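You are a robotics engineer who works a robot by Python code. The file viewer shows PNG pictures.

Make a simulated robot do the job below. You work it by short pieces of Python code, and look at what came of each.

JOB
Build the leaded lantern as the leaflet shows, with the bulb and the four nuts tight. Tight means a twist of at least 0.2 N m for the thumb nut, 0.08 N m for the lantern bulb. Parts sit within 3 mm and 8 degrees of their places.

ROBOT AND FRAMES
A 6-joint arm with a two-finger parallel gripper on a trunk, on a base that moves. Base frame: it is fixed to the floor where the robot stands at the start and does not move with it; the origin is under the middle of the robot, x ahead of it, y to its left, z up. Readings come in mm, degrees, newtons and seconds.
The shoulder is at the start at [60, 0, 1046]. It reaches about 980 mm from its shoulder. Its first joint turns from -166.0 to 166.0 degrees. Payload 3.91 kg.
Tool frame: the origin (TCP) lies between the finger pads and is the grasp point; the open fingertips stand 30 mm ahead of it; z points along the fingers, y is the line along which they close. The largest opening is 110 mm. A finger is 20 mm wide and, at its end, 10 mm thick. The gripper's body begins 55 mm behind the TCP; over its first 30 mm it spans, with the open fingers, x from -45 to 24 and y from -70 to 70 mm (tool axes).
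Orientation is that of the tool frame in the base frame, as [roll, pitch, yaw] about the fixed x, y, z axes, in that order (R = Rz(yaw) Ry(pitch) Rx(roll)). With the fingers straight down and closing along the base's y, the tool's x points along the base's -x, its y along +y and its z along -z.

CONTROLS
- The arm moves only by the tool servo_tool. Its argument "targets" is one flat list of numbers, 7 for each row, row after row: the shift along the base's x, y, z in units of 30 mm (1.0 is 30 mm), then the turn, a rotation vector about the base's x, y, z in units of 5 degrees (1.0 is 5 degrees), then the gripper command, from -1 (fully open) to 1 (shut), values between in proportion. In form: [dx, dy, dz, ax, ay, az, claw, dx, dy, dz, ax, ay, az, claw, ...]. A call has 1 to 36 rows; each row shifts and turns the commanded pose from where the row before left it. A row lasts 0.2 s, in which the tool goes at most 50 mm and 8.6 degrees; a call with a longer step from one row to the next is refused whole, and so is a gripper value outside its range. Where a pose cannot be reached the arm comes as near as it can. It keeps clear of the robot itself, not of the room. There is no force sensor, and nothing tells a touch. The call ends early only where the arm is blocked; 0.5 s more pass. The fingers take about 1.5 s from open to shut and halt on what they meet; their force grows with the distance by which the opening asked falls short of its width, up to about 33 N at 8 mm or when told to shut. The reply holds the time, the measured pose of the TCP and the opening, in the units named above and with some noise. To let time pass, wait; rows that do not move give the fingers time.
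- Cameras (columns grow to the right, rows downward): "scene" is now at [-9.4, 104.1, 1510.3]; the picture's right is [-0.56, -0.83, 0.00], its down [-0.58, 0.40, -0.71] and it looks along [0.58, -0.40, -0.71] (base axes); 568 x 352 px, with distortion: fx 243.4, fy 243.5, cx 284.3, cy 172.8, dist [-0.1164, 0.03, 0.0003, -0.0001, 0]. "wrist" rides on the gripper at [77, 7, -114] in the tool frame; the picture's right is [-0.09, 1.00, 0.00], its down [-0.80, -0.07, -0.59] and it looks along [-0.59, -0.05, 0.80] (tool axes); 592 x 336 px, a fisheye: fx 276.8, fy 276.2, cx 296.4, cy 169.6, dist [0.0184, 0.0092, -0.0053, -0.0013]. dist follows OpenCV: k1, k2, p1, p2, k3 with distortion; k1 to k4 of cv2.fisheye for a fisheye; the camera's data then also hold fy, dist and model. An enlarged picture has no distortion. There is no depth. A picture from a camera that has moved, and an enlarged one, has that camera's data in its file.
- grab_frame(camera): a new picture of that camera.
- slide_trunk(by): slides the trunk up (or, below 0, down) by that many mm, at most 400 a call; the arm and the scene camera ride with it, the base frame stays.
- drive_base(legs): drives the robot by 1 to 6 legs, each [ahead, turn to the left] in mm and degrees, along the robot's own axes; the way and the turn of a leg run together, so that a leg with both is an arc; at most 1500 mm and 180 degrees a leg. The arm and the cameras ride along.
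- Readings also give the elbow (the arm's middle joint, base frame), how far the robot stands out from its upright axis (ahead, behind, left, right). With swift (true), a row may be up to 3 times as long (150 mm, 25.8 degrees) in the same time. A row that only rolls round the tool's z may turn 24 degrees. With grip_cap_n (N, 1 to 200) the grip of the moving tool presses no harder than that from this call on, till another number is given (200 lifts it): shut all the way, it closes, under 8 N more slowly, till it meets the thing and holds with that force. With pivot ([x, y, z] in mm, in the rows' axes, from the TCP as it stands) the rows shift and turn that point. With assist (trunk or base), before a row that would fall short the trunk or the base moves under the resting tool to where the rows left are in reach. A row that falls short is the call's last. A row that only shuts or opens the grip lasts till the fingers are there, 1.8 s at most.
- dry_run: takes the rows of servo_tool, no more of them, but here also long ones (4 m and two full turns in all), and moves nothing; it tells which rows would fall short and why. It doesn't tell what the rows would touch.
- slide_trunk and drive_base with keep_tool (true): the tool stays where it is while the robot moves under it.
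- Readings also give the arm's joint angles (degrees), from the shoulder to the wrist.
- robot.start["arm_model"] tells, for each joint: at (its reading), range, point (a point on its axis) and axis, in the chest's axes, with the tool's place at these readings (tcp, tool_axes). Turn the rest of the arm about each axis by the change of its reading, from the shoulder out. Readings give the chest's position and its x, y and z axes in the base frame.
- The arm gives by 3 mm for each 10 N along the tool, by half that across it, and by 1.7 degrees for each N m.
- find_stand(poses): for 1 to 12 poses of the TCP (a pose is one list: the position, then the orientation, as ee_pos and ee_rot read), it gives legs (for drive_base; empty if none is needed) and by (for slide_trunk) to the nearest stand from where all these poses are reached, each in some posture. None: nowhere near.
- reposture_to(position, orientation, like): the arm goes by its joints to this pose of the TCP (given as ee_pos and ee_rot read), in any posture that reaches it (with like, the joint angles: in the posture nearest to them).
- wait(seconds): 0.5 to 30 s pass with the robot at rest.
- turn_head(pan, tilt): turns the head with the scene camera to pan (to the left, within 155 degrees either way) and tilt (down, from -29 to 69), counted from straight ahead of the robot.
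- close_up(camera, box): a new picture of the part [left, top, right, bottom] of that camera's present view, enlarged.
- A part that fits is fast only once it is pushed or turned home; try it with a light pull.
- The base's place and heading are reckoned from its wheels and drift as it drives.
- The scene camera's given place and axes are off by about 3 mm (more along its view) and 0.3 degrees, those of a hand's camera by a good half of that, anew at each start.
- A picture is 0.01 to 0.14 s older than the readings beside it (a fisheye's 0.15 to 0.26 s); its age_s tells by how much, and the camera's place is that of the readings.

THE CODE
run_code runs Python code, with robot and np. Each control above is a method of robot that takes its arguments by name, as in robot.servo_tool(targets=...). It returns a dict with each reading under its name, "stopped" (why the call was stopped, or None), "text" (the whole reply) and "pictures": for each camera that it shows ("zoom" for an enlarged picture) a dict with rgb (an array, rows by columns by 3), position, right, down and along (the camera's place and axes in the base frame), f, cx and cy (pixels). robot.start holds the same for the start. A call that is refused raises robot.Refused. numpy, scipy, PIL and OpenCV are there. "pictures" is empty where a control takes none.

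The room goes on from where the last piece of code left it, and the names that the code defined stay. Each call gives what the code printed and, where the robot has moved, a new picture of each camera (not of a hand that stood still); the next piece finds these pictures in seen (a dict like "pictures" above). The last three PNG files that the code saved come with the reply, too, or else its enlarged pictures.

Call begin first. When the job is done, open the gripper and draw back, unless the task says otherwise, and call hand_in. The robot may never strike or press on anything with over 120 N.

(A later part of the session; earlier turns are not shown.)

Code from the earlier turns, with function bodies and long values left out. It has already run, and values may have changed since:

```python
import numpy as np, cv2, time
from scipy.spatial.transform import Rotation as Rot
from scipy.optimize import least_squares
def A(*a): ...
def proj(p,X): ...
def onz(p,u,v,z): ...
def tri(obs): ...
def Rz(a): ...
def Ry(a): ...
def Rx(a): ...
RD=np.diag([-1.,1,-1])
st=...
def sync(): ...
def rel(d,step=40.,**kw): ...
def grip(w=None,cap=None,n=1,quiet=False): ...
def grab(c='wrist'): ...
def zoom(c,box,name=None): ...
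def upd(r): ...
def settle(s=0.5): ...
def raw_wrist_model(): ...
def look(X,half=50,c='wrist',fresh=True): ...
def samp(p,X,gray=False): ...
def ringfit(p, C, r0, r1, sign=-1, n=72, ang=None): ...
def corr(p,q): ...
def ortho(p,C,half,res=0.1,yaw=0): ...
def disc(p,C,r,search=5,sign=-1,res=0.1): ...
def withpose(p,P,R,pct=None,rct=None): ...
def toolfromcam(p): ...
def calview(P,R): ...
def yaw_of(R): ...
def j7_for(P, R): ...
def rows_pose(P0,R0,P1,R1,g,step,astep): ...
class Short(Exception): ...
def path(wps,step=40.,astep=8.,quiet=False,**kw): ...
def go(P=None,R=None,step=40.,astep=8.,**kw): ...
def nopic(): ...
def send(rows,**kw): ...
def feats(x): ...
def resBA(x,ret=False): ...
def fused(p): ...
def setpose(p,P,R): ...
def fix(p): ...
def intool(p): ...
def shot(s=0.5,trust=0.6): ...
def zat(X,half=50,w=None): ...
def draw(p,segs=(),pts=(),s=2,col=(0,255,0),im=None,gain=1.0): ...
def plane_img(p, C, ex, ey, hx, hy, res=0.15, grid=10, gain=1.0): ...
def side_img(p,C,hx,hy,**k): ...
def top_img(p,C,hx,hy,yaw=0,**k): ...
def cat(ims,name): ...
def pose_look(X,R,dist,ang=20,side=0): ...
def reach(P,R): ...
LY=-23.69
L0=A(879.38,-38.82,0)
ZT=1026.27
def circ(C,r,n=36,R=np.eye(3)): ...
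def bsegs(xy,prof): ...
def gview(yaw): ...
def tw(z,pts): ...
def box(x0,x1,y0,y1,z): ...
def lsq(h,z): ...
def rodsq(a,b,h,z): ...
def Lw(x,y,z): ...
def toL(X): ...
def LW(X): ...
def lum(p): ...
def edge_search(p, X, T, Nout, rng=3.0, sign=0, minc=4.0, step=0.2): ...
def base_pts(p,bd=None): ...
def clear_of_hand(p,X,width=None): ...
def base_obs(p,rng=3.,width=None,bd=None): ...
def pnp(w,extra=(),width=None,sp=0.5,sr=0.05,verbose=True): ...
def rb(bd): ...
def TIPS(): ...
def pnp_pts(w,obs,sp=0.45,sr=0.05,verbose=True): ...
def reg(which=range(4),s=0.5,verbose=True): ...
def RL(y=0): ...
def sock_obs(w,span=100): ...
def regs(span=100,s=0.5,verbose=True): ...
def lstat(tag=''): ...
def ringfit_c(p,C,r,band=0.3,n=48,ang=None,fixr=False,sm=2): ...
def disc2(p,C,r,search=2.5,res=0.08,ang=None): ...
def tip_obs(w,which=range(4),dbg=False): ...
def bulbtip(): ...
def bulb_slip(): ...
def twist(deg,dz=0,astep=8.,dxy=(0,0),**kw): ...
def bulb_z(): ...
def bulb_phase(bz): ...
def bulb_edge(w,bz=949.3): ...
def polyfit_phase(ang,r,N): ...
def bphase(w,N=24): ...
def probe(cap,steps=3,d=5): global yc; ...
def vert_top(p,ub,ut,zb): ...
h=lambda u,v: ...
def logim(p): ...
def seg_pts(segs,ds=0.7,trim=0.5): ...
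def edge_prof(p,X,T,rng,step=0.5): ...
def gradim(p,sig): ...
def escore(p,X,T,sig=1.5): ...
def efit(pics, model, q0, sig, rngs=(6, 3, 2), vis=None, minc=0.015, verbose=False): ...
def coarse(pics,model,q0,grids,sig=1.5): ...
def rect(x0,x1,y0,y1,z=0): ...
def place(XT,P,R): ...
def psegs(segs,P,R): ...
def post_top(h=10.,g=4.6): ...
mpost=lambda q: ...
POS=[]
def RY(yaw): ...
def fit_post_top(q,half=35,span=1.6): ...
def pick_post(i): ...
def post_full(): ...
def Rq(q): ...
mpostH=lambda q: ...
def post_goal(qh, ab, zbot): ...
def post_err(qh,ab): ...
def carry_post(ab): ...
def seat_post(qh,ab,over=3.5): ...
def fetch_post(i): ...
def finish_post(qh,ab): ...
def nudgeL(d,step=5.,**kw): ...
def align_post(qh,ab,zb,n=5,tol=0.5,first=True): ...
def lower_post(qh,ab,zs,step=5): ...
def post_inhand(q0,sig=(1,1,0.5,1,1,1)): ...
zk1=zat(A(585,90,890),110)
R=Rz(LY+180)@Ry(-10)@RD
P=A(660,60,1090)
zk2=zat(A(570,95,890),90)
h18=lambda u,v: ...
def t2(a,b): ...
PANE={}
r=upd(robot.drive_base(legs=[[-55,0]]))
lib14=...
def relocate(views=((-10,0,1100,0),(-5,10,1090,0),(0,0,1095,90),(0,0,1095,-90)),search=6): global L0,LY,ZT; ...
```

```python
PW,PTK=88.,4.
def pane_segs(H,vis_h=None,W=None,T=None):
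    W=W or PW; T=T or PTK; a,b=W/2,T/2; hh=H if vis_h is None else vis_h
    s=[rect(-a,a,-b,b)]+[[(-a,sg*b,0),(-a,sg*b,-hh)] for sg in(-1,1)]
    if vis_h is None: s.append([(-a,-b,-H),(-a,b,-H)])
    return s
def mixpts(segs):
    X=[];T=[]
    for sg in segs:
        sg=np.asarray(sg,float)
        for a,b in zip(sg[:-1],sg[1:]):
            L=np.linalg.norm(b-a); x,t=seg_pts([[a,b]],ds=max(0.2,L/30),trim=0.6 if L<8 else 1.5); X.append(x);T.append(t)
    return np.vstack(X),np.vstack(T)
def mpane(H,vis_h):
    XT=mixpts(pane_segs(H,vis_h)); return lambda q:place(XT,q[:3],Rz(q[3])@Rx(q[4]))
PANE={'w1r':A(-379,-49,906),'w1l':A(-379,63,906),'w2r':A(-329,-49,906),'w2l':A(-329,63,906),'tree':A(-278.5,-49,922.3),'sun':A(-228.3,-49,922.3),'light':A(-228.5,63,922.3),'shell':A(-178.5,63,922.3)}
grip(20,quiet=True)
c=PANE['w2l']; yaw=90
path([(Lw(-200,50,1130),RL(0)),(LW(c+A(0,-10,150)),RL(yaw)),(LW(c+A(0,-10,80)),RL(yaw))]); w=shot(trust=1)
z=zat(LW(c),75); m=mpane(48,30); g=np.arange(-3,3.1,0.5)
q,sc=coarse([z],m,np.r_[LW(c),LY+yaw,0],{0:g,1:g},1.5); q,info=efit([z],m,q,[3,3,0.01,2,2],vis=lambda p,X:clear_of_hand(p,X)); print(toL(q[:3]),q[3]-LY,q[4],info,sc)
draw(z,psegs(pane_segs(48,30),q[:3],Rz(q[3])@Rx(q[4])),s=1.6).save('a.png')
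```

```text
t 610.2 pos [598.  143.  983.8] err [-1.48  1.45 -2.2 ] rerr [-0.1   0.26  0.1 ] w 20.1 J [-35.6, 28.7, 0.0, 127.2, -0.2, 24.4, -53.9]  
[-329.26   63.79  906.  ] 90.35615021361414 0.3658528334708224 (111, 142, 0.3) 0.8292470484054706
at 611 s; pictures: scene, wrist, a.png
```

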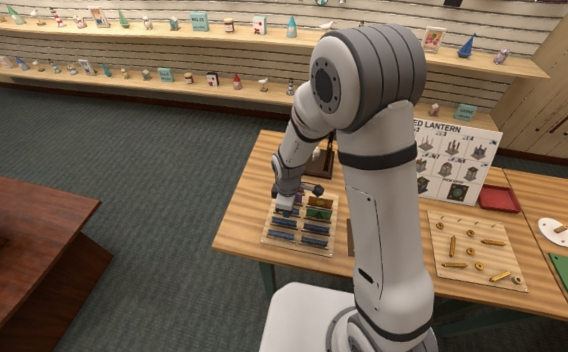

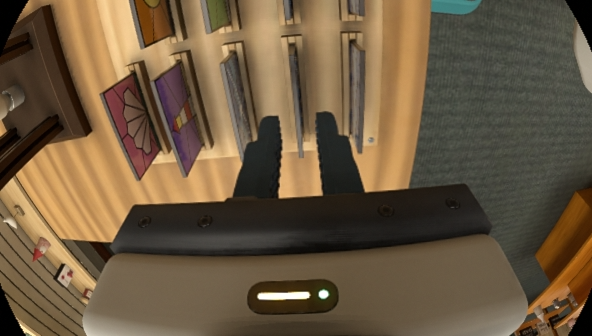

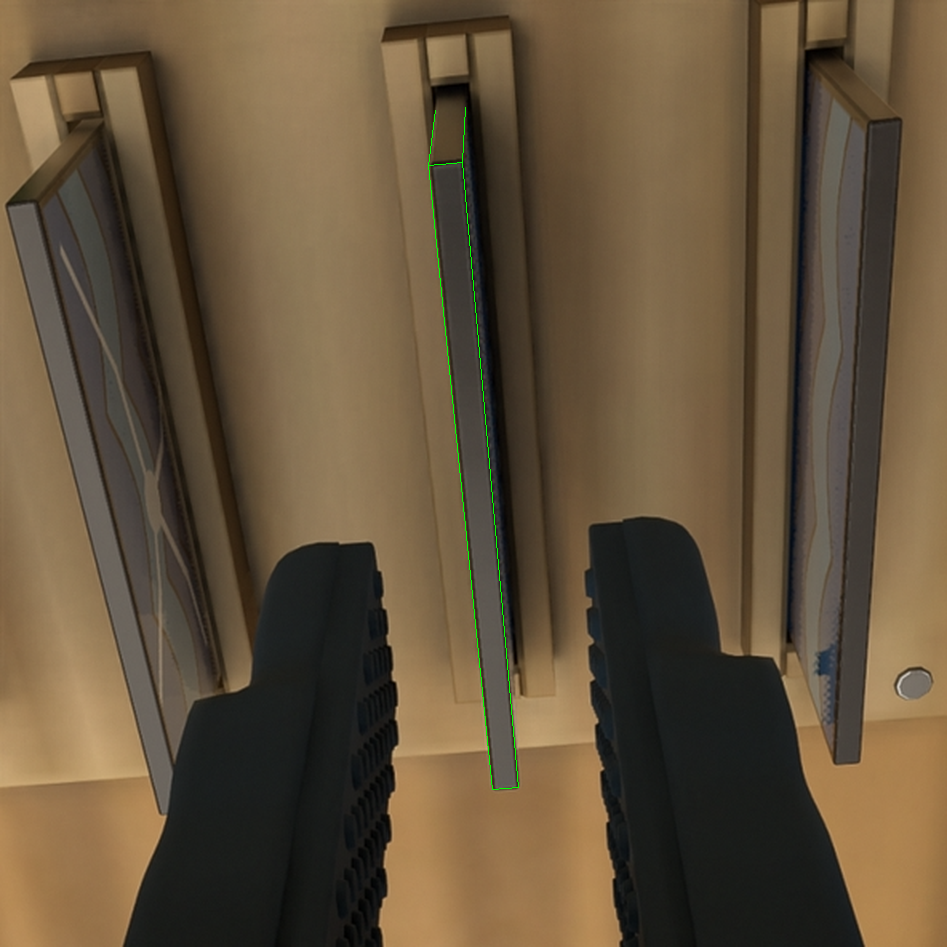

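```python
def fit_pane_rack(q,H,span=1.5,half=75):
    z=zat(q[:3]+Rz(q[3])@A(-15,0,-5),half); m=mpane(H,H-18); g=np.arange(-span,span+.01,0.5)
    q,sc=coarse([z],m,q,{0:g,1:g},1.5); q,info=efit([z],m,q,[3,3,0.01,1,1],vis=lambda p,X:clear_of_hand(p,X)); return q,info,z
def pane_goal_pick(q,depth=14):
    return q[:3]+Rz(q[3])@A(-10,0,30-depth),RY(q[3])
def descend_pane(q,H,depth=14):
    P,R=pane_goal_pick(q,depth); go(P+A(0,0,22),R,step=20,quiet=True); w=shot(trust=1); q,info,z=fit_pane_rack(q,H)
    P,R=pane_goal_pick(q,depth); go(P,st.R,step=12,quiet=True)
    for it in range(3):
        w=shot(trust=1); q,info,z=fit_pane_rack(q,H); e=(q[:3]-w['TP'])@w['TR']; print(' in tool',e,info,'dyaw',round((q[3]-yaw_of(w['TR'])+180)%360-180,2))
        if abs(e[1])<0.7 and abs(e[0]+10)<1.2 and abs(e[2]-30+depth)<1.2: break
        P,R=pane_goal_pick(q,depth); go(st.P+0.9*(P-st.P),st.R,step=12,quiet=True)
    return q,e,z
def mpaneH(H):
    XT=mixpts(pane_segs(H)); return lambda q:place(XT,q[:3],Rq(q[3:6])@RD)
def pane_inhand(q0,H,sig=(1,1,0.5,1,1,1),rngs=(7,3,2),show=False):
    z=intool(zoom('wrist',[205,20,385,200])); vis=lambda p,X:clear_of_hand(p,X,width=8)
    q,info=efit([z],mpaneH(H),q0,sig,rngs=rngs,vis=vis)
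    if show or np.abs(q-q0).max()>0.5 or info[2]>0.35: print(' inhand',q,info)
    return q,z
q,e,z=descend_pane(q,48)
grip(0.8,cap=15,n=2); w=shot()
qh,z0=pane_inhand(np.r_[e[0],0,e[2],0,0,0],48,show=True)
rel([0,0,25],step=6); w=shot(); qh,z1=pane_inhand(qh,48,show=True)
draw(z1,psegs(pane_segs(48),qh[:3],Rq(qh[3:])@RD),s=1.6,gain=1.4).crop((300,0,650,947)).save('a.png')
```

```text
in tool [-11.76  -0.69  16.4 ] (91, 142, 0.32) dyaw 0.15
 in tool [-9.08  0.14 15.19] (93, 142, 0.16) dyaw 0.21
grip t 616.7 pos [599.1 143.8 921.2] err [-0.4  -0.36 -0.01] rerr [-0.11 -0.1   0.41] w 3.2 J [-35.6, 37.8, 0.0, 126.3, -0.3, 16.1, -54.2]  
 inhand [-9.23 -0.11 15.08  0.09 -0.96  0.01] (87, 158, 0.28)
 t 618.7 pos [601.4 143.8 947.3] err [ 1.72 -0.08  1.2 ] rerr [-0.01 -0.06  0.13] w 3.2 J [-35.6, 34.2, 0.0, 126.6, -0.2, 19.4, -54.3]  
 inhand [-9.33 -0.1  15.14  0.2  -1.35  0.01] (90, 158, 0.15)
at 619 s; pictures: scene, wrist, a.png
```

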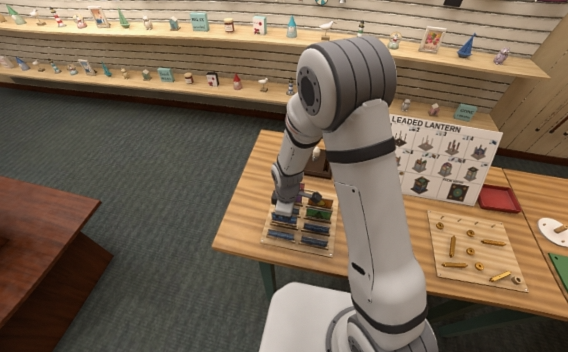

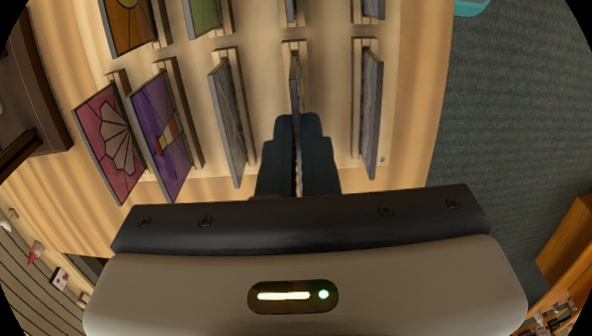

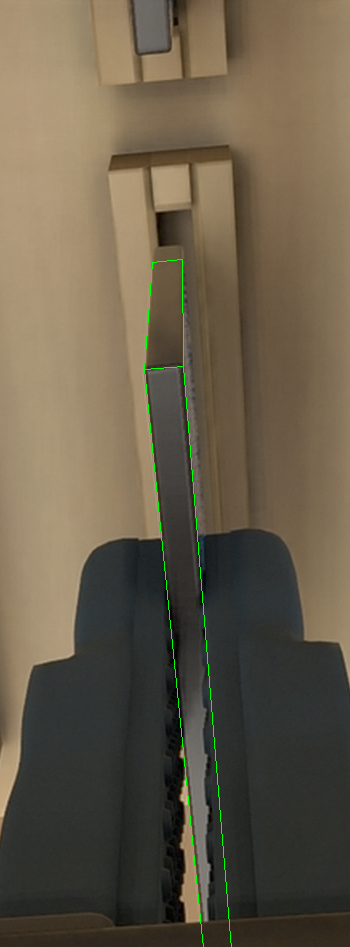

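```python
rel([0,0,100],step=25,quiet=True); go(Lw(-220,120,1330),RL(90)); w=shot()
zt=intool(zoom('wrist',[265,35,325,95])); qh2,z1=pane_inhand(qh,48,show=True)
r=upd(robot.turn_head(pan=20,tilt=40)); s_=grab('scene'); Cw=w['TP']+w['TR']@A(-9.3,0,39); u,v=proj(s_,Cw); z=zoom('scene',[u-45,v-30,u+45,v+30])
im=plane_img(z,Cw,w['TR']@A(1,0,0),w['TR']@A(0,0,-1),55,35,res=0.15,grid=5,gain=1.3)
cat([im,draw(zt,psegs(pane_segs(48),qh2[:3],Rq(qh2[3:])@RD),s=0.8,gain=1.4)],'a.png')
```

```text
t 622.5 pos [ 726.8  157.6 1331.5] err [ 0.58 -1.48  1.5 ] rerr [-0.14  0.17 -0.1 ] w 3.2 J [-34.3, 19.1, 0.0, 78.0, -0.1, 83.1, -55.4]  
 inhand [-9.33 -0.19 15.17  0.18 -1.31  0.09] (90, 158, 0.13)
at 624 s; pictures: scene, wrist, a.png
```

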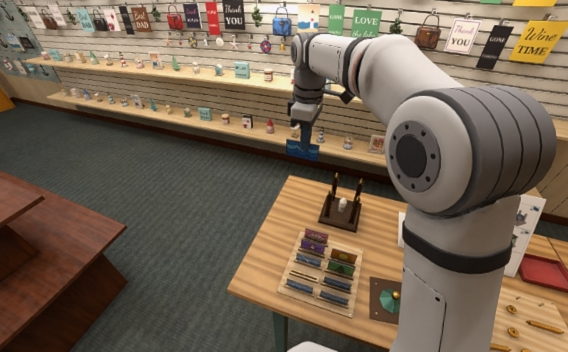

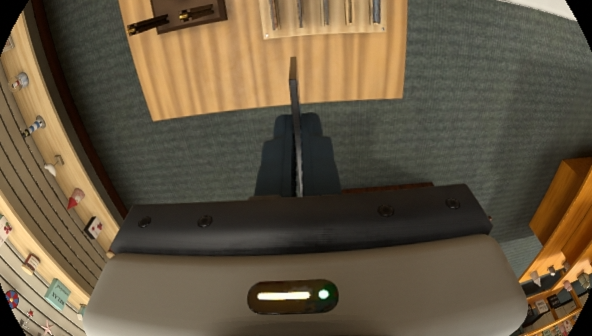

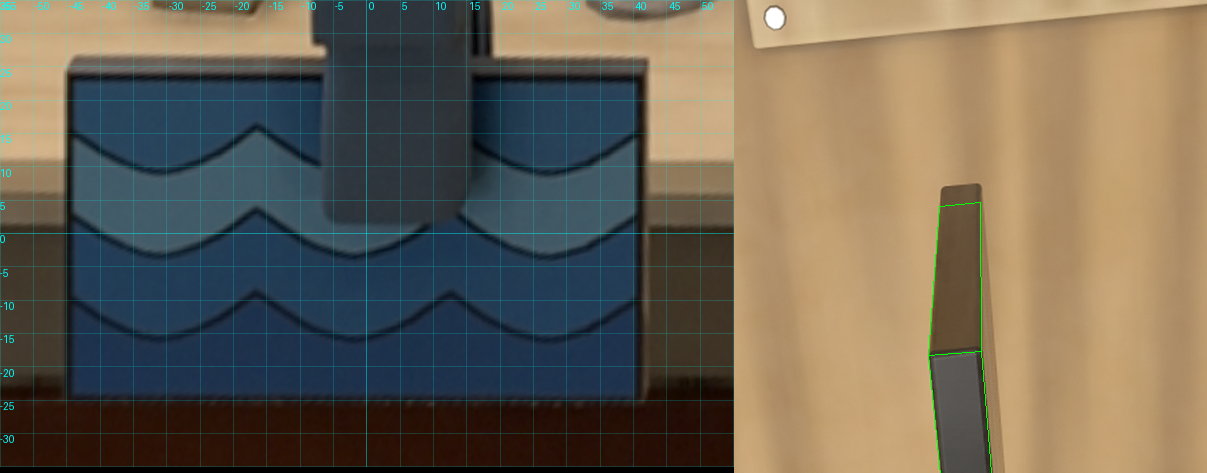

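```python
def mH(q):
    X,T=mixpts(pane_segs(50)); X=X*A(1,1,q[6]/50); return place((X,T),q[:3],Rq(q[3:6])@RD)
q0=np.r_[-9.2,-0.1,15.1,0.1,0,0,50]
q,sc=coarse([zt],mH,q0,{6:np.arange(-6,6,0.25)},1.5); print(q,sc)
q,info=efit([zt,z1],mH,q,[1,1,0.3,1,0.1,1,3],vis=lambda p,X:clear_of_hand(p,X,width=8),verbose=True)
draw(zt,psegs(pane_segs(q[6]),q[:3],Rq(q[3:6])@RD),s=0.8,gain=1.4).save('a.png')
```

```text
[-9.2  -0.1  15.1   0.1   0.    0.   51.25] 0.5466192339107894
 fit [-9.2   0.17 15.33 -0.04 -0.05 -0.34 51.4 ] (178, 316, 0.22)
at 624 s; pictures: a.png
```

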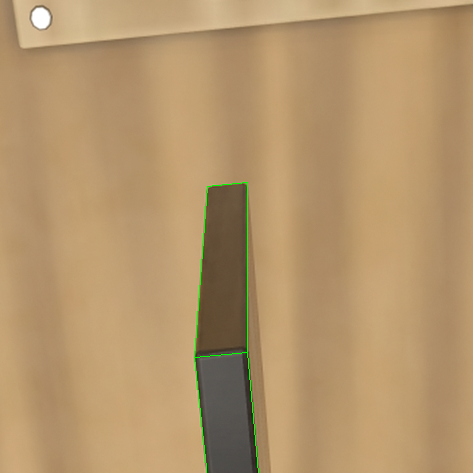

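```python
SIDE={'far':(A(50,0,0),90),'near':(A(-50,0,0),90),'left':(A(0,50,0),0),'right':(A(0,-50,0),0)}
def part_goal(qh,H,side,zbot):
    c,yaw=SIDE[side]; Rp=Rq(qh[3:6])@RD; R=Rz(LY+yaw)@Rp.T; bot=qh[:3]+Rp@A(0,0,-H)
    return LW(c+A(0,0,zbot))-R@bot,R
def part_err(qh,H,side):
    # error of bottom centre (along, across, z), yaw, pitch, roll in the side's frame
    c,yaw=SIDE[side]; w=st.w; Rp=w['TR']@Rq(qh[3:6])@RD; bot=w['TP']+w['TR']@qh[:3]+Rp@A(0,0,-H)
    e=(toL(bot)-c)@Rz(yaw); r=Rot.from_matrix(Rz(-LY-yaw)@Rp).as_rotvec(degrees=True); return e,r
def nudgeS(side,d,step=5.): return nudgeL(Rz(SIDE[side][1])@np.asarray(d,float),step)
def align_part(qh,H,side,zb,n=5,tol=(0.45,0.7)):
    P,R=part_goal(qh,H,side,1045); go(P,R,step=25,quiet=True); w=reg(verbose=False); e,r=part_err(qh,H,side); print(' hover',e,r)
    if np.abs(r).max()>0.45: P,R=part_goal(qh,H,side,1040); go(P,R,step=25,quiet=True); w=reg(verbose=False); e,r=part_err(qh,H,side); print(' hover',e,r)
    nudgeS(side,[-e[0],-e[1],zb-e[2]],10); w=reg(verbose=False)
    for it in range(n):
        e,r=part_err(qh,H,side); print(' err',e,r)
        if abs(e[0])<tol[0] and abs(e[1])<tol[1] or it==n-1: break
        nudgeS(side,[-0.8*e[0],-0.8*e[1],0]); w=reg(verbose=False)
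    return e,r
HW=50.5
qh,z1=pane_inhand(np.r_[-9.2,0.1,15.3,0,0,-0.2],HW,sig=(1,1,0.3,1,0.5,1),rngs=(4,3,2),show=True)
r=upd(robot.turn_head(pan=14,tilt=50))
go(Lw(-60,0,1160),RL(90),quiet=True)
side='far'; e,r=align_part(qh,HW,side,1012)
w=st.w; z=zat(Lw(50,-40,1012),40)
draw(z,psegs(pane_segs(HW),w['TP']+w['TR']@qh[:3],w['TR']@Rq(qh[3:])@RD)+psegs(post_top(),Lw(50,-50,1008),Rz(LY)),s=1.2,gain=1.5).save('a.png')
```

```text
inhand [-9.07  0.15 15.36 -0.06  0.08 -0.34] (104, 158, 0.21)
 hover [   1.01   -0.73 1043.79] [ 0.02 -0.18 -0.27]
 err [  -0.37    0.29 1012.71] [ 0.08 -0.08 -0.26]
at 631 s; pictures: scene, wrist, a.png
```

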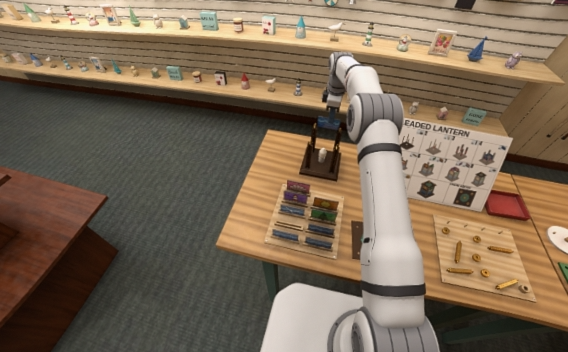

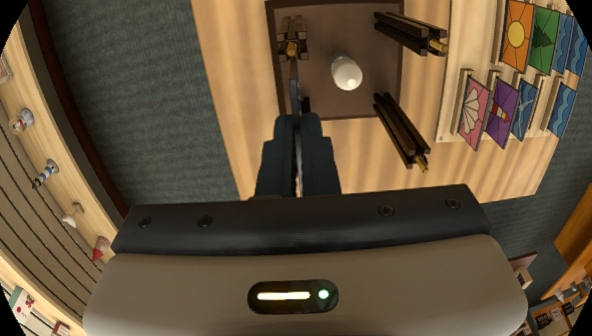

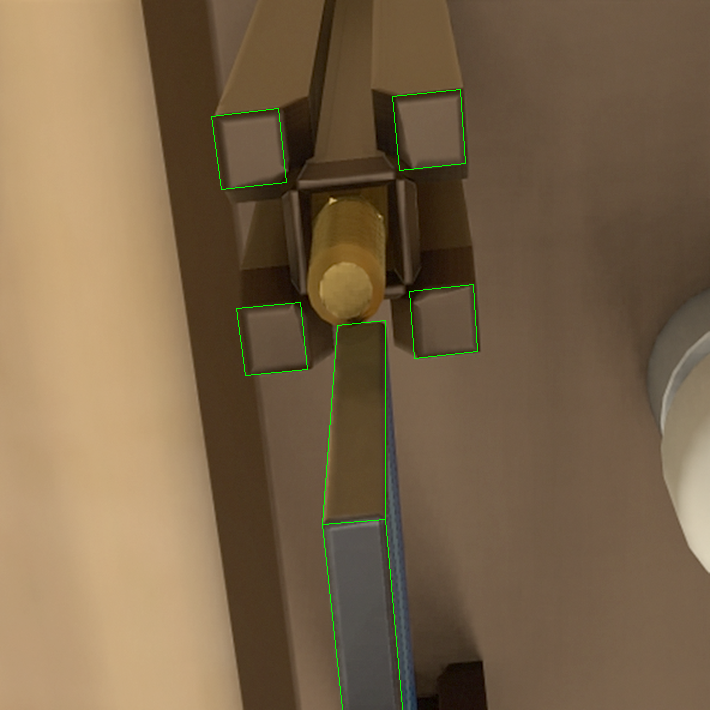

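```python
def lower_part(qh,H,side,zs,step=4,inhand=None):
    inhand=inhand or (lambda q:pane_inhand(q,H,sig=(1,1,1,1,1.5,1),rngs=(5,3,2))[0])
    for zb in zs:
        e,r=part_err(qh,H,side); nudgeS(side,[-0.6*e[0],-0.6*e[1],zb-e[2]],step); w=reg(verbose=False); q2=inhand(qh); e,r=part_err(q2,H,side); print('goal',zb,'err',e,r)
        if e[2]-zb>2.2 or abs(r[1])>1.8: print('STALL'); return False
    return True
ok=lower_part(qh,HW,side,[1005,999,985],step=3)
if ok: ok=lower_part(qh,HW,side,[960,930],step=7)
nopic()
```

```text
inhand [-9.09 -0.08 15.74 -0.04  0.43  0.19] (92, 158, 0.45)
goal 1005 err [  -0.5    -0.66 1004.02] [ 0.09  0.25 -0.78]
 inhand [-9.08  0.2  15.87  0.62  0.68 -0.05] (83, 158, 0.33)
goal 999 err [ -0.54   0.08 998.48] [-0.6   0.24 -0.57]
 inhand [-9.24 -0.07 15.64  0.45 -0.29  0.15] (94, 158, 0.38)
goal 985 err [  0.67  -0.26 985.53] [-0.46 -0.72 -0.75]
 inhand [-9.63 -0.04 15.12 -0.45  0.5   0.26] (80, 158, 0.24)
goal 960 err [  0.42   0.12 960.38] [ 0.51  0.24 -0.84]
 inhand [-9.22 -0.11 15.18 -0.12  0.1   0.01] (56, 158, 0.36)
goal 930 err [  0.5   -0.01 930.42] [ 0.17 -0.21 -0.61]
at 639 s; pictures: scene, wrist, none.png
```

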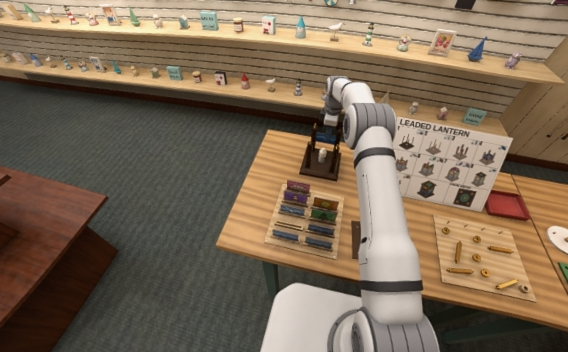

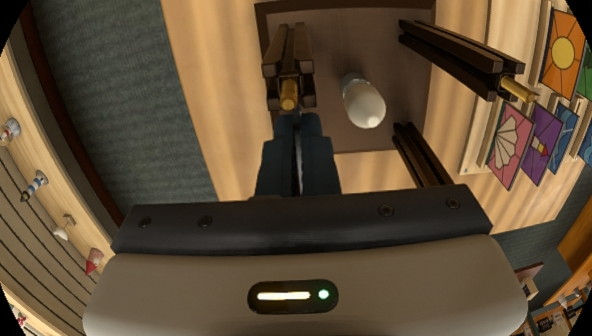

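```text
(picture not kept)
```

```python
def seat_part(qh,H,side,zseat,over=2.0,openw=16,up=1100):
    e,r=part_err(qh,H,side); nudgeS(side,[-0.5*e[0],-0.5*e[1],zseat-over-e[2]],3); Pc=st.P.copy(); w=reg(verbose=False); e,r=part_err(qh,H,side); print('seated',e,r)
    st.P=Pc; rel([0,0,max(0,e[2]-(zseat-over)-0.5)],quiet=True); grip(openw,quiet=True); settle(0.5)
    go(A(st.P[0],st.P[1],st.P[2]+25),step=10,quiet=True); go(A(st.P[0],st.P[1],up),step=25,quiet=True); w=reg(verbose=False); return e
ok=lower_part(qh,HW,side,[905,883],step=7,inhand=lambda q:q)
if ok: e=seat_part(qh,HW,side,876)
def check_side(side,ztop,H,view=None):
    c,yaw=SIDE[side]; w=st.w; C=LW(c+A(0,0,ztop)); z=zat(C,60)
    segs=psegs([rect(-38,38,-2,2)],C,Rz(LY+yaw)); return z,segs
grip(60,quiet=True); go(Lw(-10,0,1080),RL(0),quiet=True); w=reg()
z,segs=check_side('far',926,50); draw(z,segs,s=1.2,gain=1.5).save('a.png')
```

```text
goal 905 err [  0.46   0.1  904.54] [ 0.06 -0.2  -0.24]
goal 883 err [  0.71   0.52 882.65] [ 0.05 -0.2  -0.17]
seated [  0.55   1.   873.  ] [ 0.09 -0.17 -0.2 ]
 pnp n 2 corr [ 0.56  0.63  0.08  0.   -0.    0.04] res [0.0, 0.2, 0.0, -0.2]
at 652 s; pictures: scene, wrist, a.png
```

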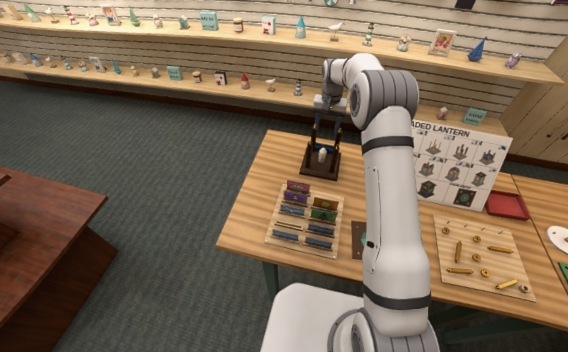

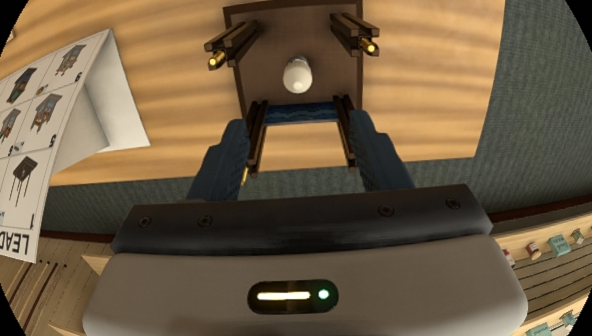

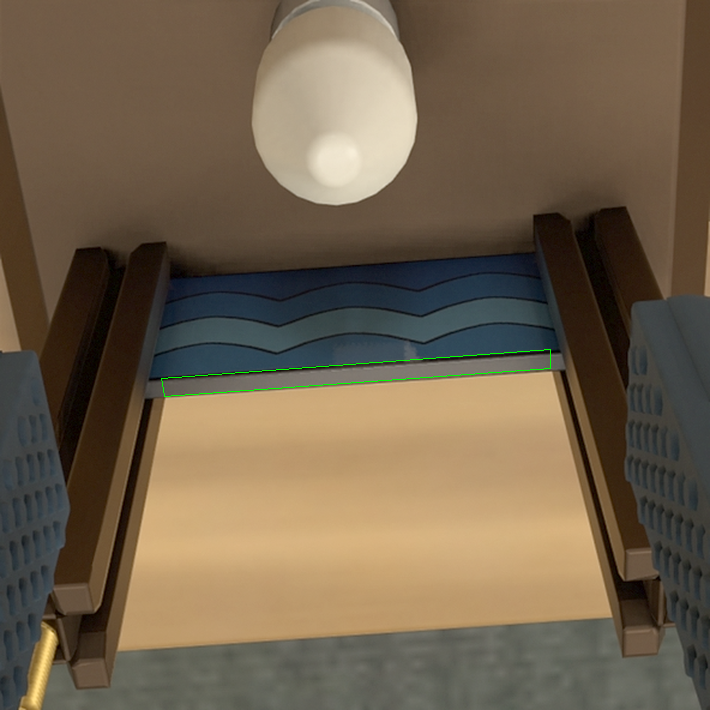

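```python
def fetch_pane(name,H,yaw=90):
    c=PANE[name]; sg=1 if yaw==90 else -1; grip(20,quiet=True)
    go(A(st.P[0],st.P[1],max(1110,st.P[2])),quiet=True)
    path([(Lw(-200,c[1],1130),RL(yaw)),(LW(c+A(0,-10*sg,150)),RL(yaw)),(LW(c+A(0,-10*sg,80)),RL(yaw))],quiet=True); w=shot(trust=1)
    q,info,z=fit_pane_rack(np.r_[LW(c),LY+yaw,0],H,span=3); print(name,toL(q[:3]),round(q[3]-LY,2),round(q[4],2),info); assert info[2]<0.6
    q,e,z=descend_pane(q,H); assert abs(e[1])<1.5 and abs(e[0]+10)<2.5
    grip(0.5,cap=15,n=2,quiet=True); print('width',st.r['gripper_width']); w=shot()
    rel([0,0,25],step=6,quiet=True); rel([0,0,130],step=25,quiet=True)
    return np.r_[e[0],0,e[2],0,0,0]
def inhand_clean(q0,H):
    # fit over plain table top
    w=shot(); z=intool(zoom('wrist',[205,20,385,200])); m=mpaneH(H)
    q,sc=coarse([z],m,q0,{0:np.arange(-1.5,1.6,0.3),4:np.arange(-1.5,1.6,0.3)},1.2)
    q,z=pane_inhand(q,H,sig=(1,1,0.3,1,0.7,1),rngs=(4,3,2),show=True); return q,z
def pane_to(name,H,side):
    q0=fetch_pane(name,H); yaw=SIDE[side][1]
    go(Lw(-170,-140,1130),RL(yaw),quiet=True); qh,z1=inhand_clean(q0,H)
    go(Lw(-40,0,1150),RL(yaw),quiet=True)
    e,r=align_part(qh,H,side,1012); w=st.w; c,yaw=SIDE[side]; pc=c+Rz(yaw)@A(-50,0,0)
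    z=zat(LW(c+Rz(yaw)@A(-40,0,1012)),40)
    cat([draw(z,psegs(pane_segs(H),w['TP']+w['TR']@qh[:3],w['TR']@Rq(qh[3:])@RD)+psegs(post_top(),LW(pc+A(0,0,1008)),Rz(LY)),s=0.9,gain=1.5).crop((130,0,400,530)),
         draw(z1,psegs(pane_segs(H),qh[:3],Rq(qh[3:])@RD),s=1.4,gain=1.4).crop((300,100,550,630))],'a.png')
    return qh
side='left'; qh=pane_to('w2r',HW,side)
```

```text
w2r [-329.19  -48.19  906.  ] 90.21 -0.66 (132, 142, 0.27)
 in tool [-10.03  -1.15  15.31] (89, 142, 0.23) dyaw 0.1
 in tool [-10.51  -1.19  15.3 ] (89, 142, 0.38) dyaw 0.11
 in tool [-10.1    0.38  16.54] (82, 142, 0.22) dyaw 0.19
width 3.3
 inhand [-10.04  -0.1   16.61   0.07   0.19   0.  ] (104, 158, 0.17)
 hover [   0.01   -0.01 1044.21] [-0.05 -0.05  0.12]
 err [  -0.12    0.83 1013.34] [-0.11  0.03  0.12]
 err [   0.35   -0.15 1013.12] [-0.05  0.01  0.13]
at 679 s; pictures: scene, wrist, a.png
```

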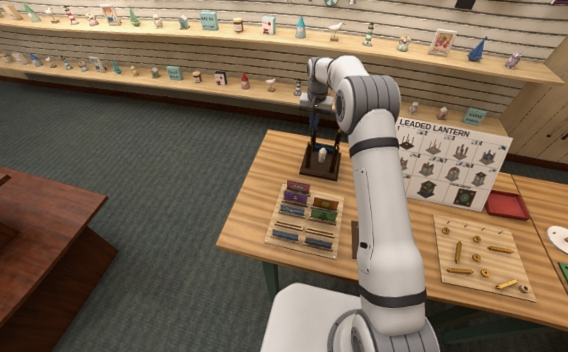

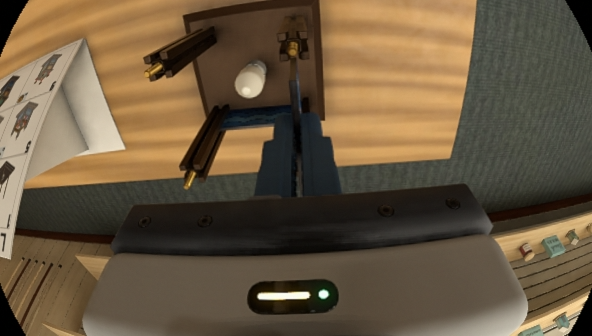

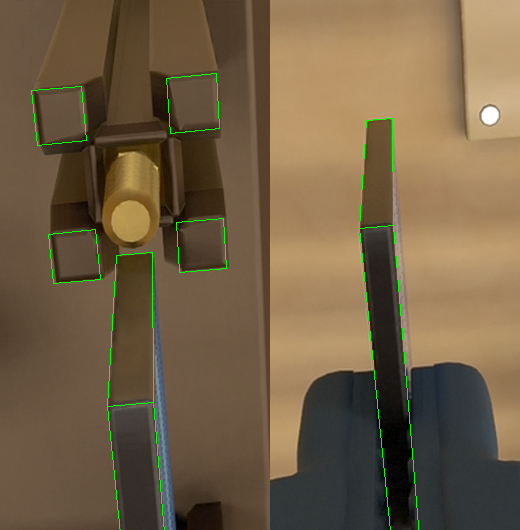

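```python
assert lower_part(qh,HW,side,[1005,999,985],step=3)
assert lower_part(qh,HW,side,[945,905,882],step=7,inhand=lambda q:q)
e,r=part_err(qh,HW,side); zc=e[2]
for k in range(4):
    rel([0,0,-2.5],step=3,quiet=True); zc-=2.5; w=reg(verbose=True); e,r=part_err(qh,HW,side); print(round(zc,1),e,r)
    if e[2]-zc>1.8: break
s_=grab('scene'); u,v=proj(s_,Lw(0,30,930)); z=zoom('scene',[u-36,v-26,u+36,v+26]); draw(z,s=1.5,gain=1.4).save('a.png')
```

```text
goal 1005 err [   0.81   -0.12 1005.84] [-0.04 -0.17  0.05]
 inhand [-9.8  -0.3  16.77 -0.06  0.92  0.31] (98, 158, 0.2)
goal 999 err [ -0.44  -0.4  998.12] [-0.01  0.73 -0.19]
 inhand [-10.06  -0.16  16.51   0.09  -0.53   0.09] (98, 158, 0.17)
goal 985 err [  0.89   0.45 984.16] [-0.11 -0.89  0.02]
goal 945 err [  0.47  -0.45 944.72] [-0.08 -0.07  0.09]
goal 905 err [  0.51   0.78 905.03] [-0.06 -0.04 -0.03]
goal 882 err [ -0.03  -0.03 882.13] [-0.04  0.04  0.04]
 no tips seen
879.6 [  0.37  -0.16 879.54] [-0.05 -0.08  0.05]
 no tips seen
877.1 [  0.75   0.36 877.51] [-0.05 -0.1   0.03]
 no tips seen
874.6 [  0.36  -0.77 874.42] [-0.05  0.    0.07]
 no tips seen
872.1 [  0.58   0.09 873.2 ] [-0.04 -0.05  0.06]
at 693 s; pictures: scene, wrist, a.png
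```

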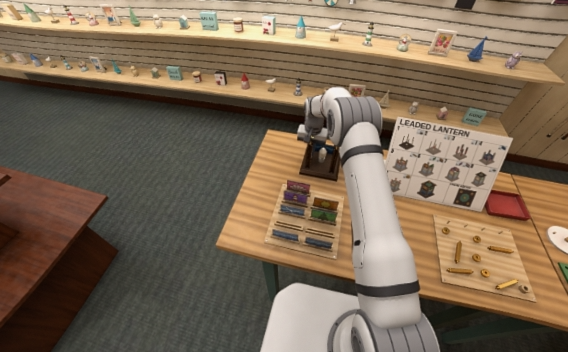

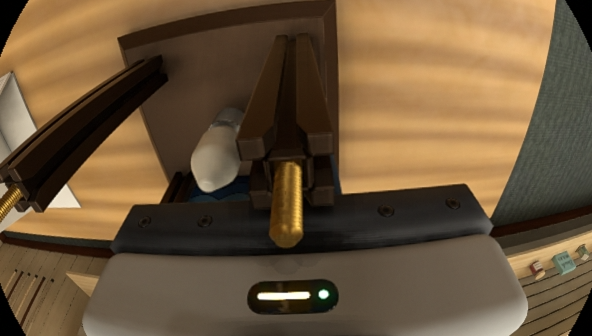

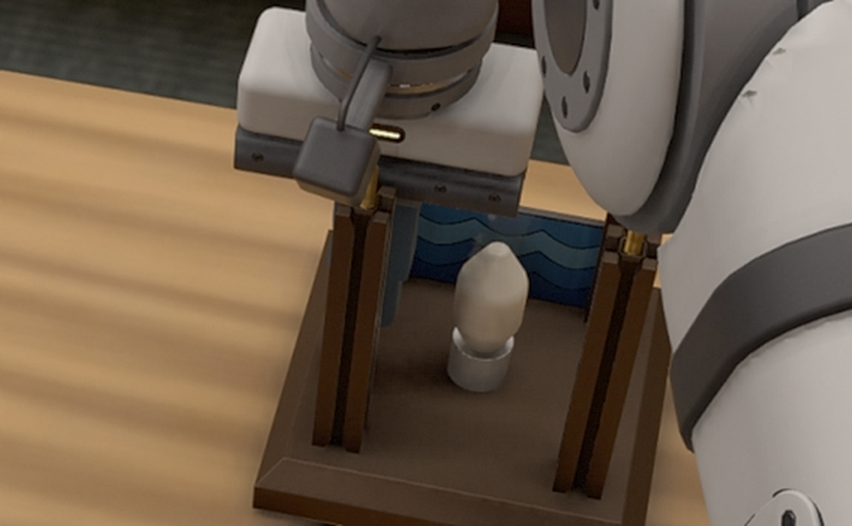

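```python
rel([0,0,-2.5],step=3,quiet=True); zc-=2.5; w=shot(trust=0); e,r=part_err(qh,HW,side); print(round(zc,1),e,r)
rel([0,0,max(0,e[2]-zc)],quiet=True); grip(16,quiet=True); w=shot(trust=1)
rel([0,0,25],step=10,quiet=True); go(A(st.P[0],st.P[1],1090),step=25,quiet=True); grip(100,quiet=True)
def fit_top(side,views,z0,W=76,T=4,segs=None):
    c,yaw=SIDE[side]; XT=mixpts([[(-W/2,sg*T/2,0),(W/2,sg*T/2,0)] for sg in(-1,1)])
    m=lambda q:place(XT,LW(c+Rz(yaw)@A(0,q[0],q[1])),Rz(LY+yaw+q[2])@Ry(q[3]))
    q,sc=coarse(views,m,[0,z0,0,0],{0:np.arange(-1,1.1,0.25),1:np.arange(-4,4.1,0.4)},1.5)
    q,info=efit(views,m,q,[1,3,1,1],rngs=(3,2),vis=lambda p,X:clear_of_hand(p,X,100)); print(side,'across,top,yaw,pitch',q,info,round(sc,2)); return q
vs={'far':[],'left':[]}
for P,yw in [(Lw(-10,0,1080),0),(Lw(30,0,1080),0),(Lw(0,-10,1080),90),(Lw(0,30,1080),90)]:
    go(P,RL(yw),quiet=True); w=reg(verbose=False); sd='far' if yw==0 else 'left'; vs[sd].append(zat(LW(SIDE[sd][0]+A(0,0,926)),50))
for sd in vs: fit_top(sd,vs[sd],926)
draw(vs['left'][0],psegs([rect(-38,38,-2,2),rect(-38,38,-2,2,-50)],Lw(0,50,926),Rz(LY)),s=1.2,gain=1.5).save('a.png')
```

```text
869.6 [  0.55  -0.47 873.65] [ 0.03 -0.01  0.06]
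far across,top,yaw,pitch [ -1.39 924.01  -0.34  -0.03] (104, 116, 0.27) 0.99
left across,top,yaw,pitch [  0.84 925.6    0.16  -0.  ] (90, 116, 0.29) 0.98
at 707 s; pictures: scene, wrist, a.png
```

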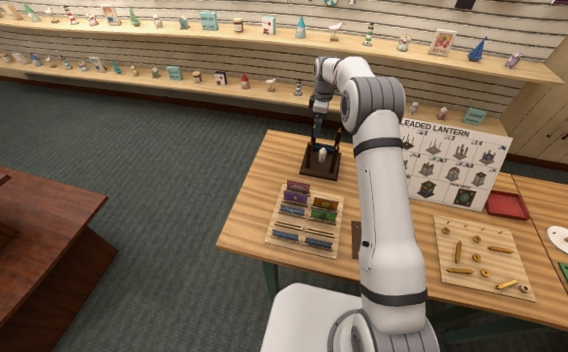

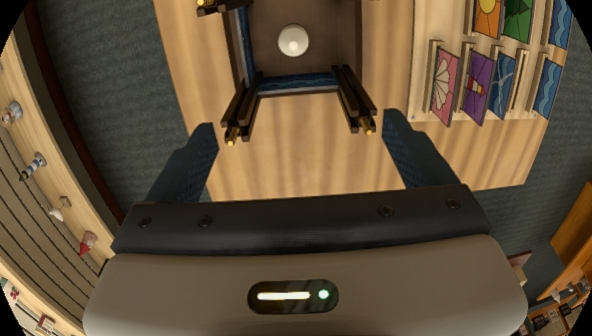

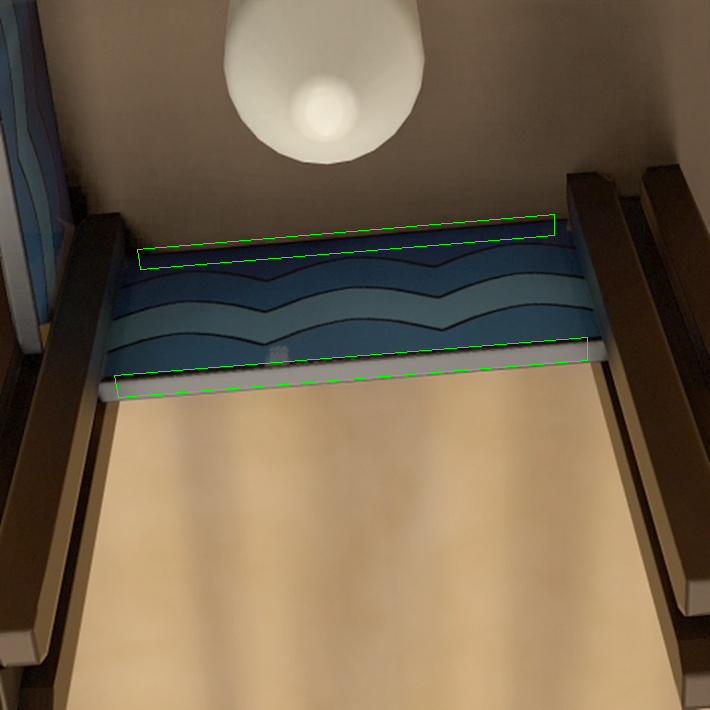

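```python
PW=87.2; HW=50.
for n in ('w1r','w1l'): PANE[n][2]=908
side='right'; qh=pane_to('w1l',HW,side)
```

```text
w1l [-379.32   62.8   908.  ] 89.8 -1.03 (100, 142, 0.27)
 in tool [-8.66 -0.01 15.63] (98, 142, 0.11) dyaw 0.51
 in tool [-10.54  -0.73  16.31] (102, 142, 0.22) dyaw 0.54
 in tool [-10.54  -0.72  16.31] (100, 142, 0.2) dyaw 0.53
width 3.3
 inhand [-9.34  0.03 16.39  0.03 -0.3  -0.08] (101, 158, 0.33)
 hover [   2.11   -0.89 1042.87] [-0.23 -0.14  0.01]
 err [  -1.18    0.72 1013.03] [-0.24 -0.12 -0.  ]
 err [  -0.67   -0.19 1013.55] [-0.27 -0.11 -0.01]
 err [  -0.67   -0.18 1013.58] [-0.27 -0.11 -0.  ]
 err [   0.6     0.12 1013.04] [-0.24 -0.11  0.  ]
 err [  -0.39    0.94 1013.59] [-0.22 -0.12 -0.  ]
at 738 s; pictures: scene, wrist, a.png
```

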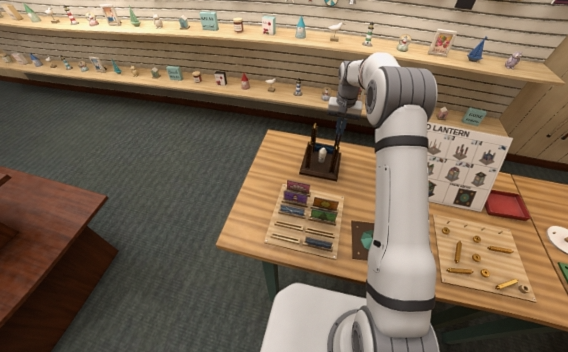

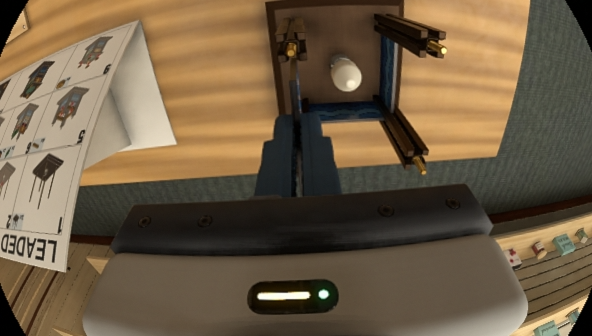

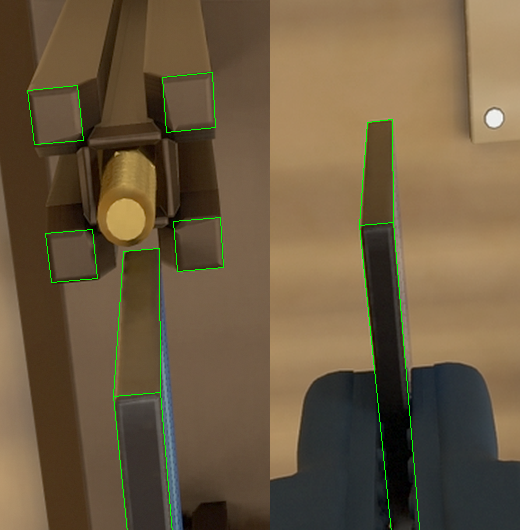

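```python
def finish_pane(qh,H,side,zseat):
    assert lower_part(qh,H,side,[1005,999,985],step=3)
    zs=[z_ for z_ in (950,910) if z_>zseat+15]+[zseat+6]
    assert lower_part(qh,H,side,zs,step=7,inhand=lambda q:q)
    return seat_part(qh,H,side,zseat,over=2.5)
finish_pane(qh,HW,side,876)
print(reach(LW(PANE['w1r']+A(0,10,150)),RL(-90)))
side='near'
_fp=fetch_pane
def pane_to(name,H,side,pyaw=90):
    q0=fetch_pane(name,H,pyaw); yaw=SIDE[side][1]
    path([(Lw(-250,-60,1100),st.R),(Lw(-170,-140,1130),RL(yaw))],quiet=True); qh,z1=inhand_clean(q0,H)
    go(Lw(-40,0,1160),RL(yaw),quiet=True)
    e,r=align_part(qh,H,side,1012,tol=(0.6,0.9)); w=st.w; c,yaw=SIDE[side]; pc=c+Rz(yaw)@A(-50,0,0)
    z=zat(LW(c+Rz(yaw)@A(-40,0,1012)),40)
    cat([draw(z,psegs(pane_segs(H),w['TP']+w['TR']@qh[:3],w['TR']@Rq(qh[3:])@RD)+psegs(post_top(),LW(pc+A(0,0,1008)),Rz(LY)),s=0.9,gain=1.5).crop((130,0,400,530)),
         draw(z1,psegs(pane_segs(H),qh[:3],Rq(qh[3:])@RD),s=1.4,gain=1.4).crop((300,100,550,630))],'a.png')
    return qh
qh=pane_to('w1r',HW,side,pyaw=-90)
```

```text
goal 1005 err [   0.44   -0.15 1005.18] [-0.17  0.19 -0.24]
goal 999 err [  0.23  -0.34 998.52] [-0.2   0.11 -0.34]
goal 985 err [  0.37  -1.04 984.85] [-0.26 -0.35 -0.16]
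goal 950 err [  0.52   0.38 950.24] [-0.28 -0.1  -0.05]
goal 910 err [ -0.07   0.06 908.69] [-0.21 -0.09 -0.04]
goal 882 err [ -0.7    0.43 883.14] [-0.17 -0.14 -0.12]
seated [  0.72  -0.17 875.14] [-0.23 -0.29 -0.09]
True
w1r [-378.71  -49.54  908.  ] -89.83 -0.04 (125, 142, 0.44)
 in tool [-9.78  1.08 16.41] (99, 142, 0.17) dyaw 0.21
 in tool [-10.3    0.11  15.93] (101, 142, 0.16) dyaw 0.24
width 3.0
 inhand [-10.25  -0.02  16.01  -0.06   0.2    0.  ] (102, 158, 0.36)
 hover [  -0.39   -1.61 1045.54] [0.03 0.07 0.22]
 err [  -0.21    0.24 1011.02] [0.06 0.06 0.22]
at 780 s; pictures: scene, wrist, a.png
```

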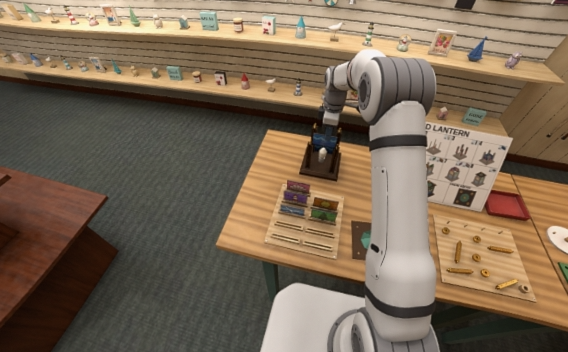

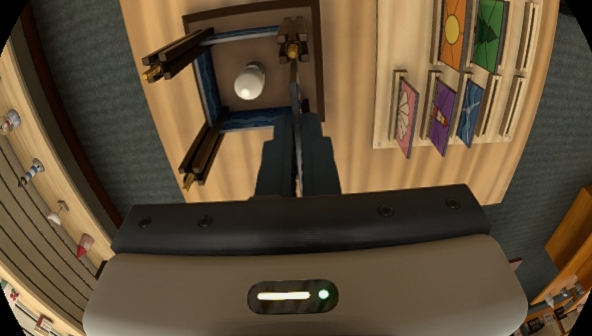

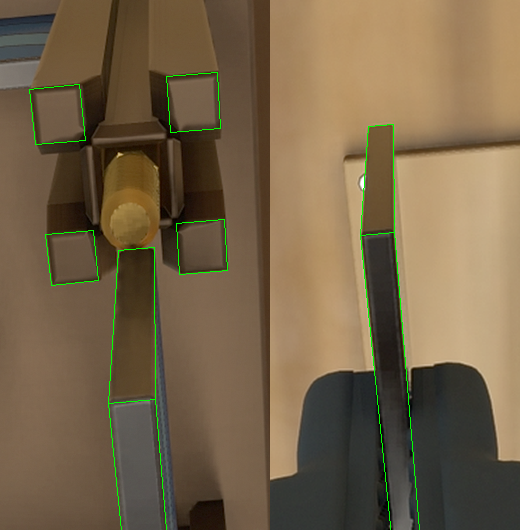

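```python
finish_pane(qh,HW,side,876)
grip(110,quiet=True); go(Lw(-20,0,1120),RL(0),quiet=True); w=reg(verbose=False); z=zat(Lw(0,0,926),70)
im1=draw(z,[LW(np.array(s_)@Rz(90*k).T) for k in range(4) for s_ in [rect(48,52,-38,38,926)]],s=1.1,gain=1.4)
path([(Lw(-200,-150,1180),RL(0)),(Lw(-290,-580,1150),RL(0)),(Lw(-290,-580,1080),RL(0))]); wb=shot(); zb=zat(Lw(-280,-580,865),100)
im2=top_img(zb,Lw(-280,-580,870),135,115,yaw=LY,res=0.33,grid=20)
cat([im1,im2],'a.png')
```

```text
inhand [-10.39  -0.05  16.44  -0.12   0.18   0.04] (99, 158, 0.39)
goal 1005 err [   0.83    0.81 1005.26] [ 0.12 -0.    0.2 ]
 inhand [-10.15   0.21  16.42  -0.12   1.03  -0.19] (84, 158, 0.33)
goal 999 err [ -0.96   0.04 999.57] [0.13 0.88 0.42]
goal 985 err [  0.37  -0.82 984.38] [ 0.04 -0.24  0.17]
goal 950 err [ -0.39  -0.02 950.18] [0.08 0.08 0.21]
goal 910 err [ -0.74   0.91 909.64] [0.07 0.04 0.22]
goal 882 err [ -0.12   0.59 882.01] [0.11 0.03 0.14]
seated [  0.63   0.15 875.45] [0.06 0.15 0.16]
 t 806.6 pos [ 379.6 -452.  1079.2] err [-1.12  1.73 -0.8 ] rerr [-0.12 -0.27  0.  ] w 110.0 J [47.1, 31.0, 0.0, 100.7, 0.4, 48.1, -47.0]
at 807 s; pictures: scene, wrist, a.png
```

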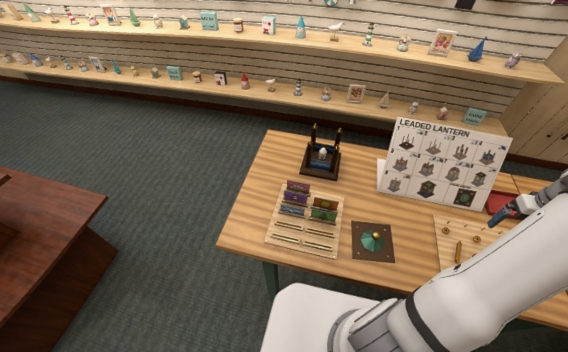

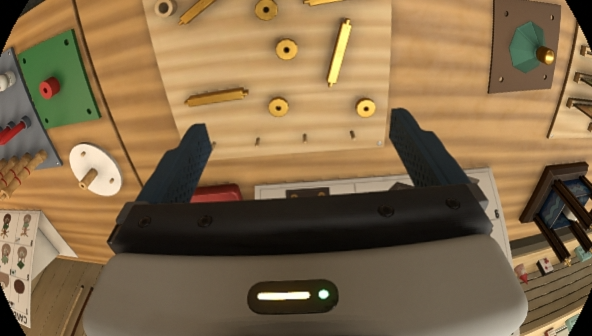

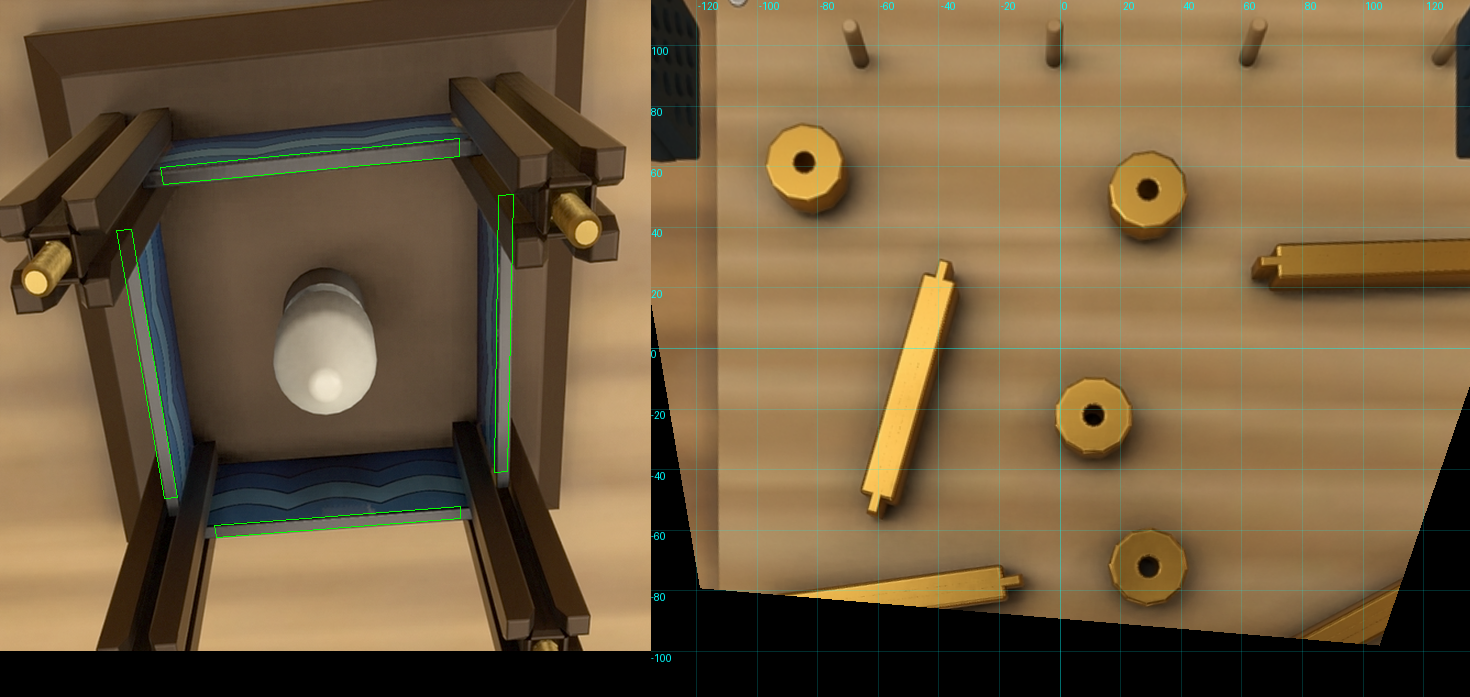

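```python
cA=A(-293,-530,870); yA=-15.3
go(LW(cA+Rz(yA)@A(-10,0,90)),RL(yA),quiet=True); wa1=shot(); za1=zat(LW(cA),75)
go(LW(cA+Rz(yA+90)@A(5,0,80)),RL(yA+90),quiet=True); wa2=shot(); za2=zat(LW(cA),70)
def bar_segs(q,full=False):
    Lb,Wb,Lt,Wt,H=q; a,b,c,d=Lb/2,Wb/2,Lt/2,Wt/2
    s=[[(-c,-d,0),(-a,-d,0),(-a,-b,0),(a,-b,0),(a,-d,0),(c,-d,0),(c,d,0),(a,d,0),(a,b,0),(-a,b,0),(-a,d,0),(-c,d,0),(-c,-d,0)]]
    if full: s.append([(x,y,-H) for x,y,z_ in s[0]])
    return s
BQ=[76,12,87.2,4,12]
cat([draw(z,psegs(bar_segs(BQ,True),LW(cA),Rz(LY+yA)),s=1.3) for z in (za1,za2)],'a.png')
```

```text
at 812 s; pictures: scene, wrist, a.png
```

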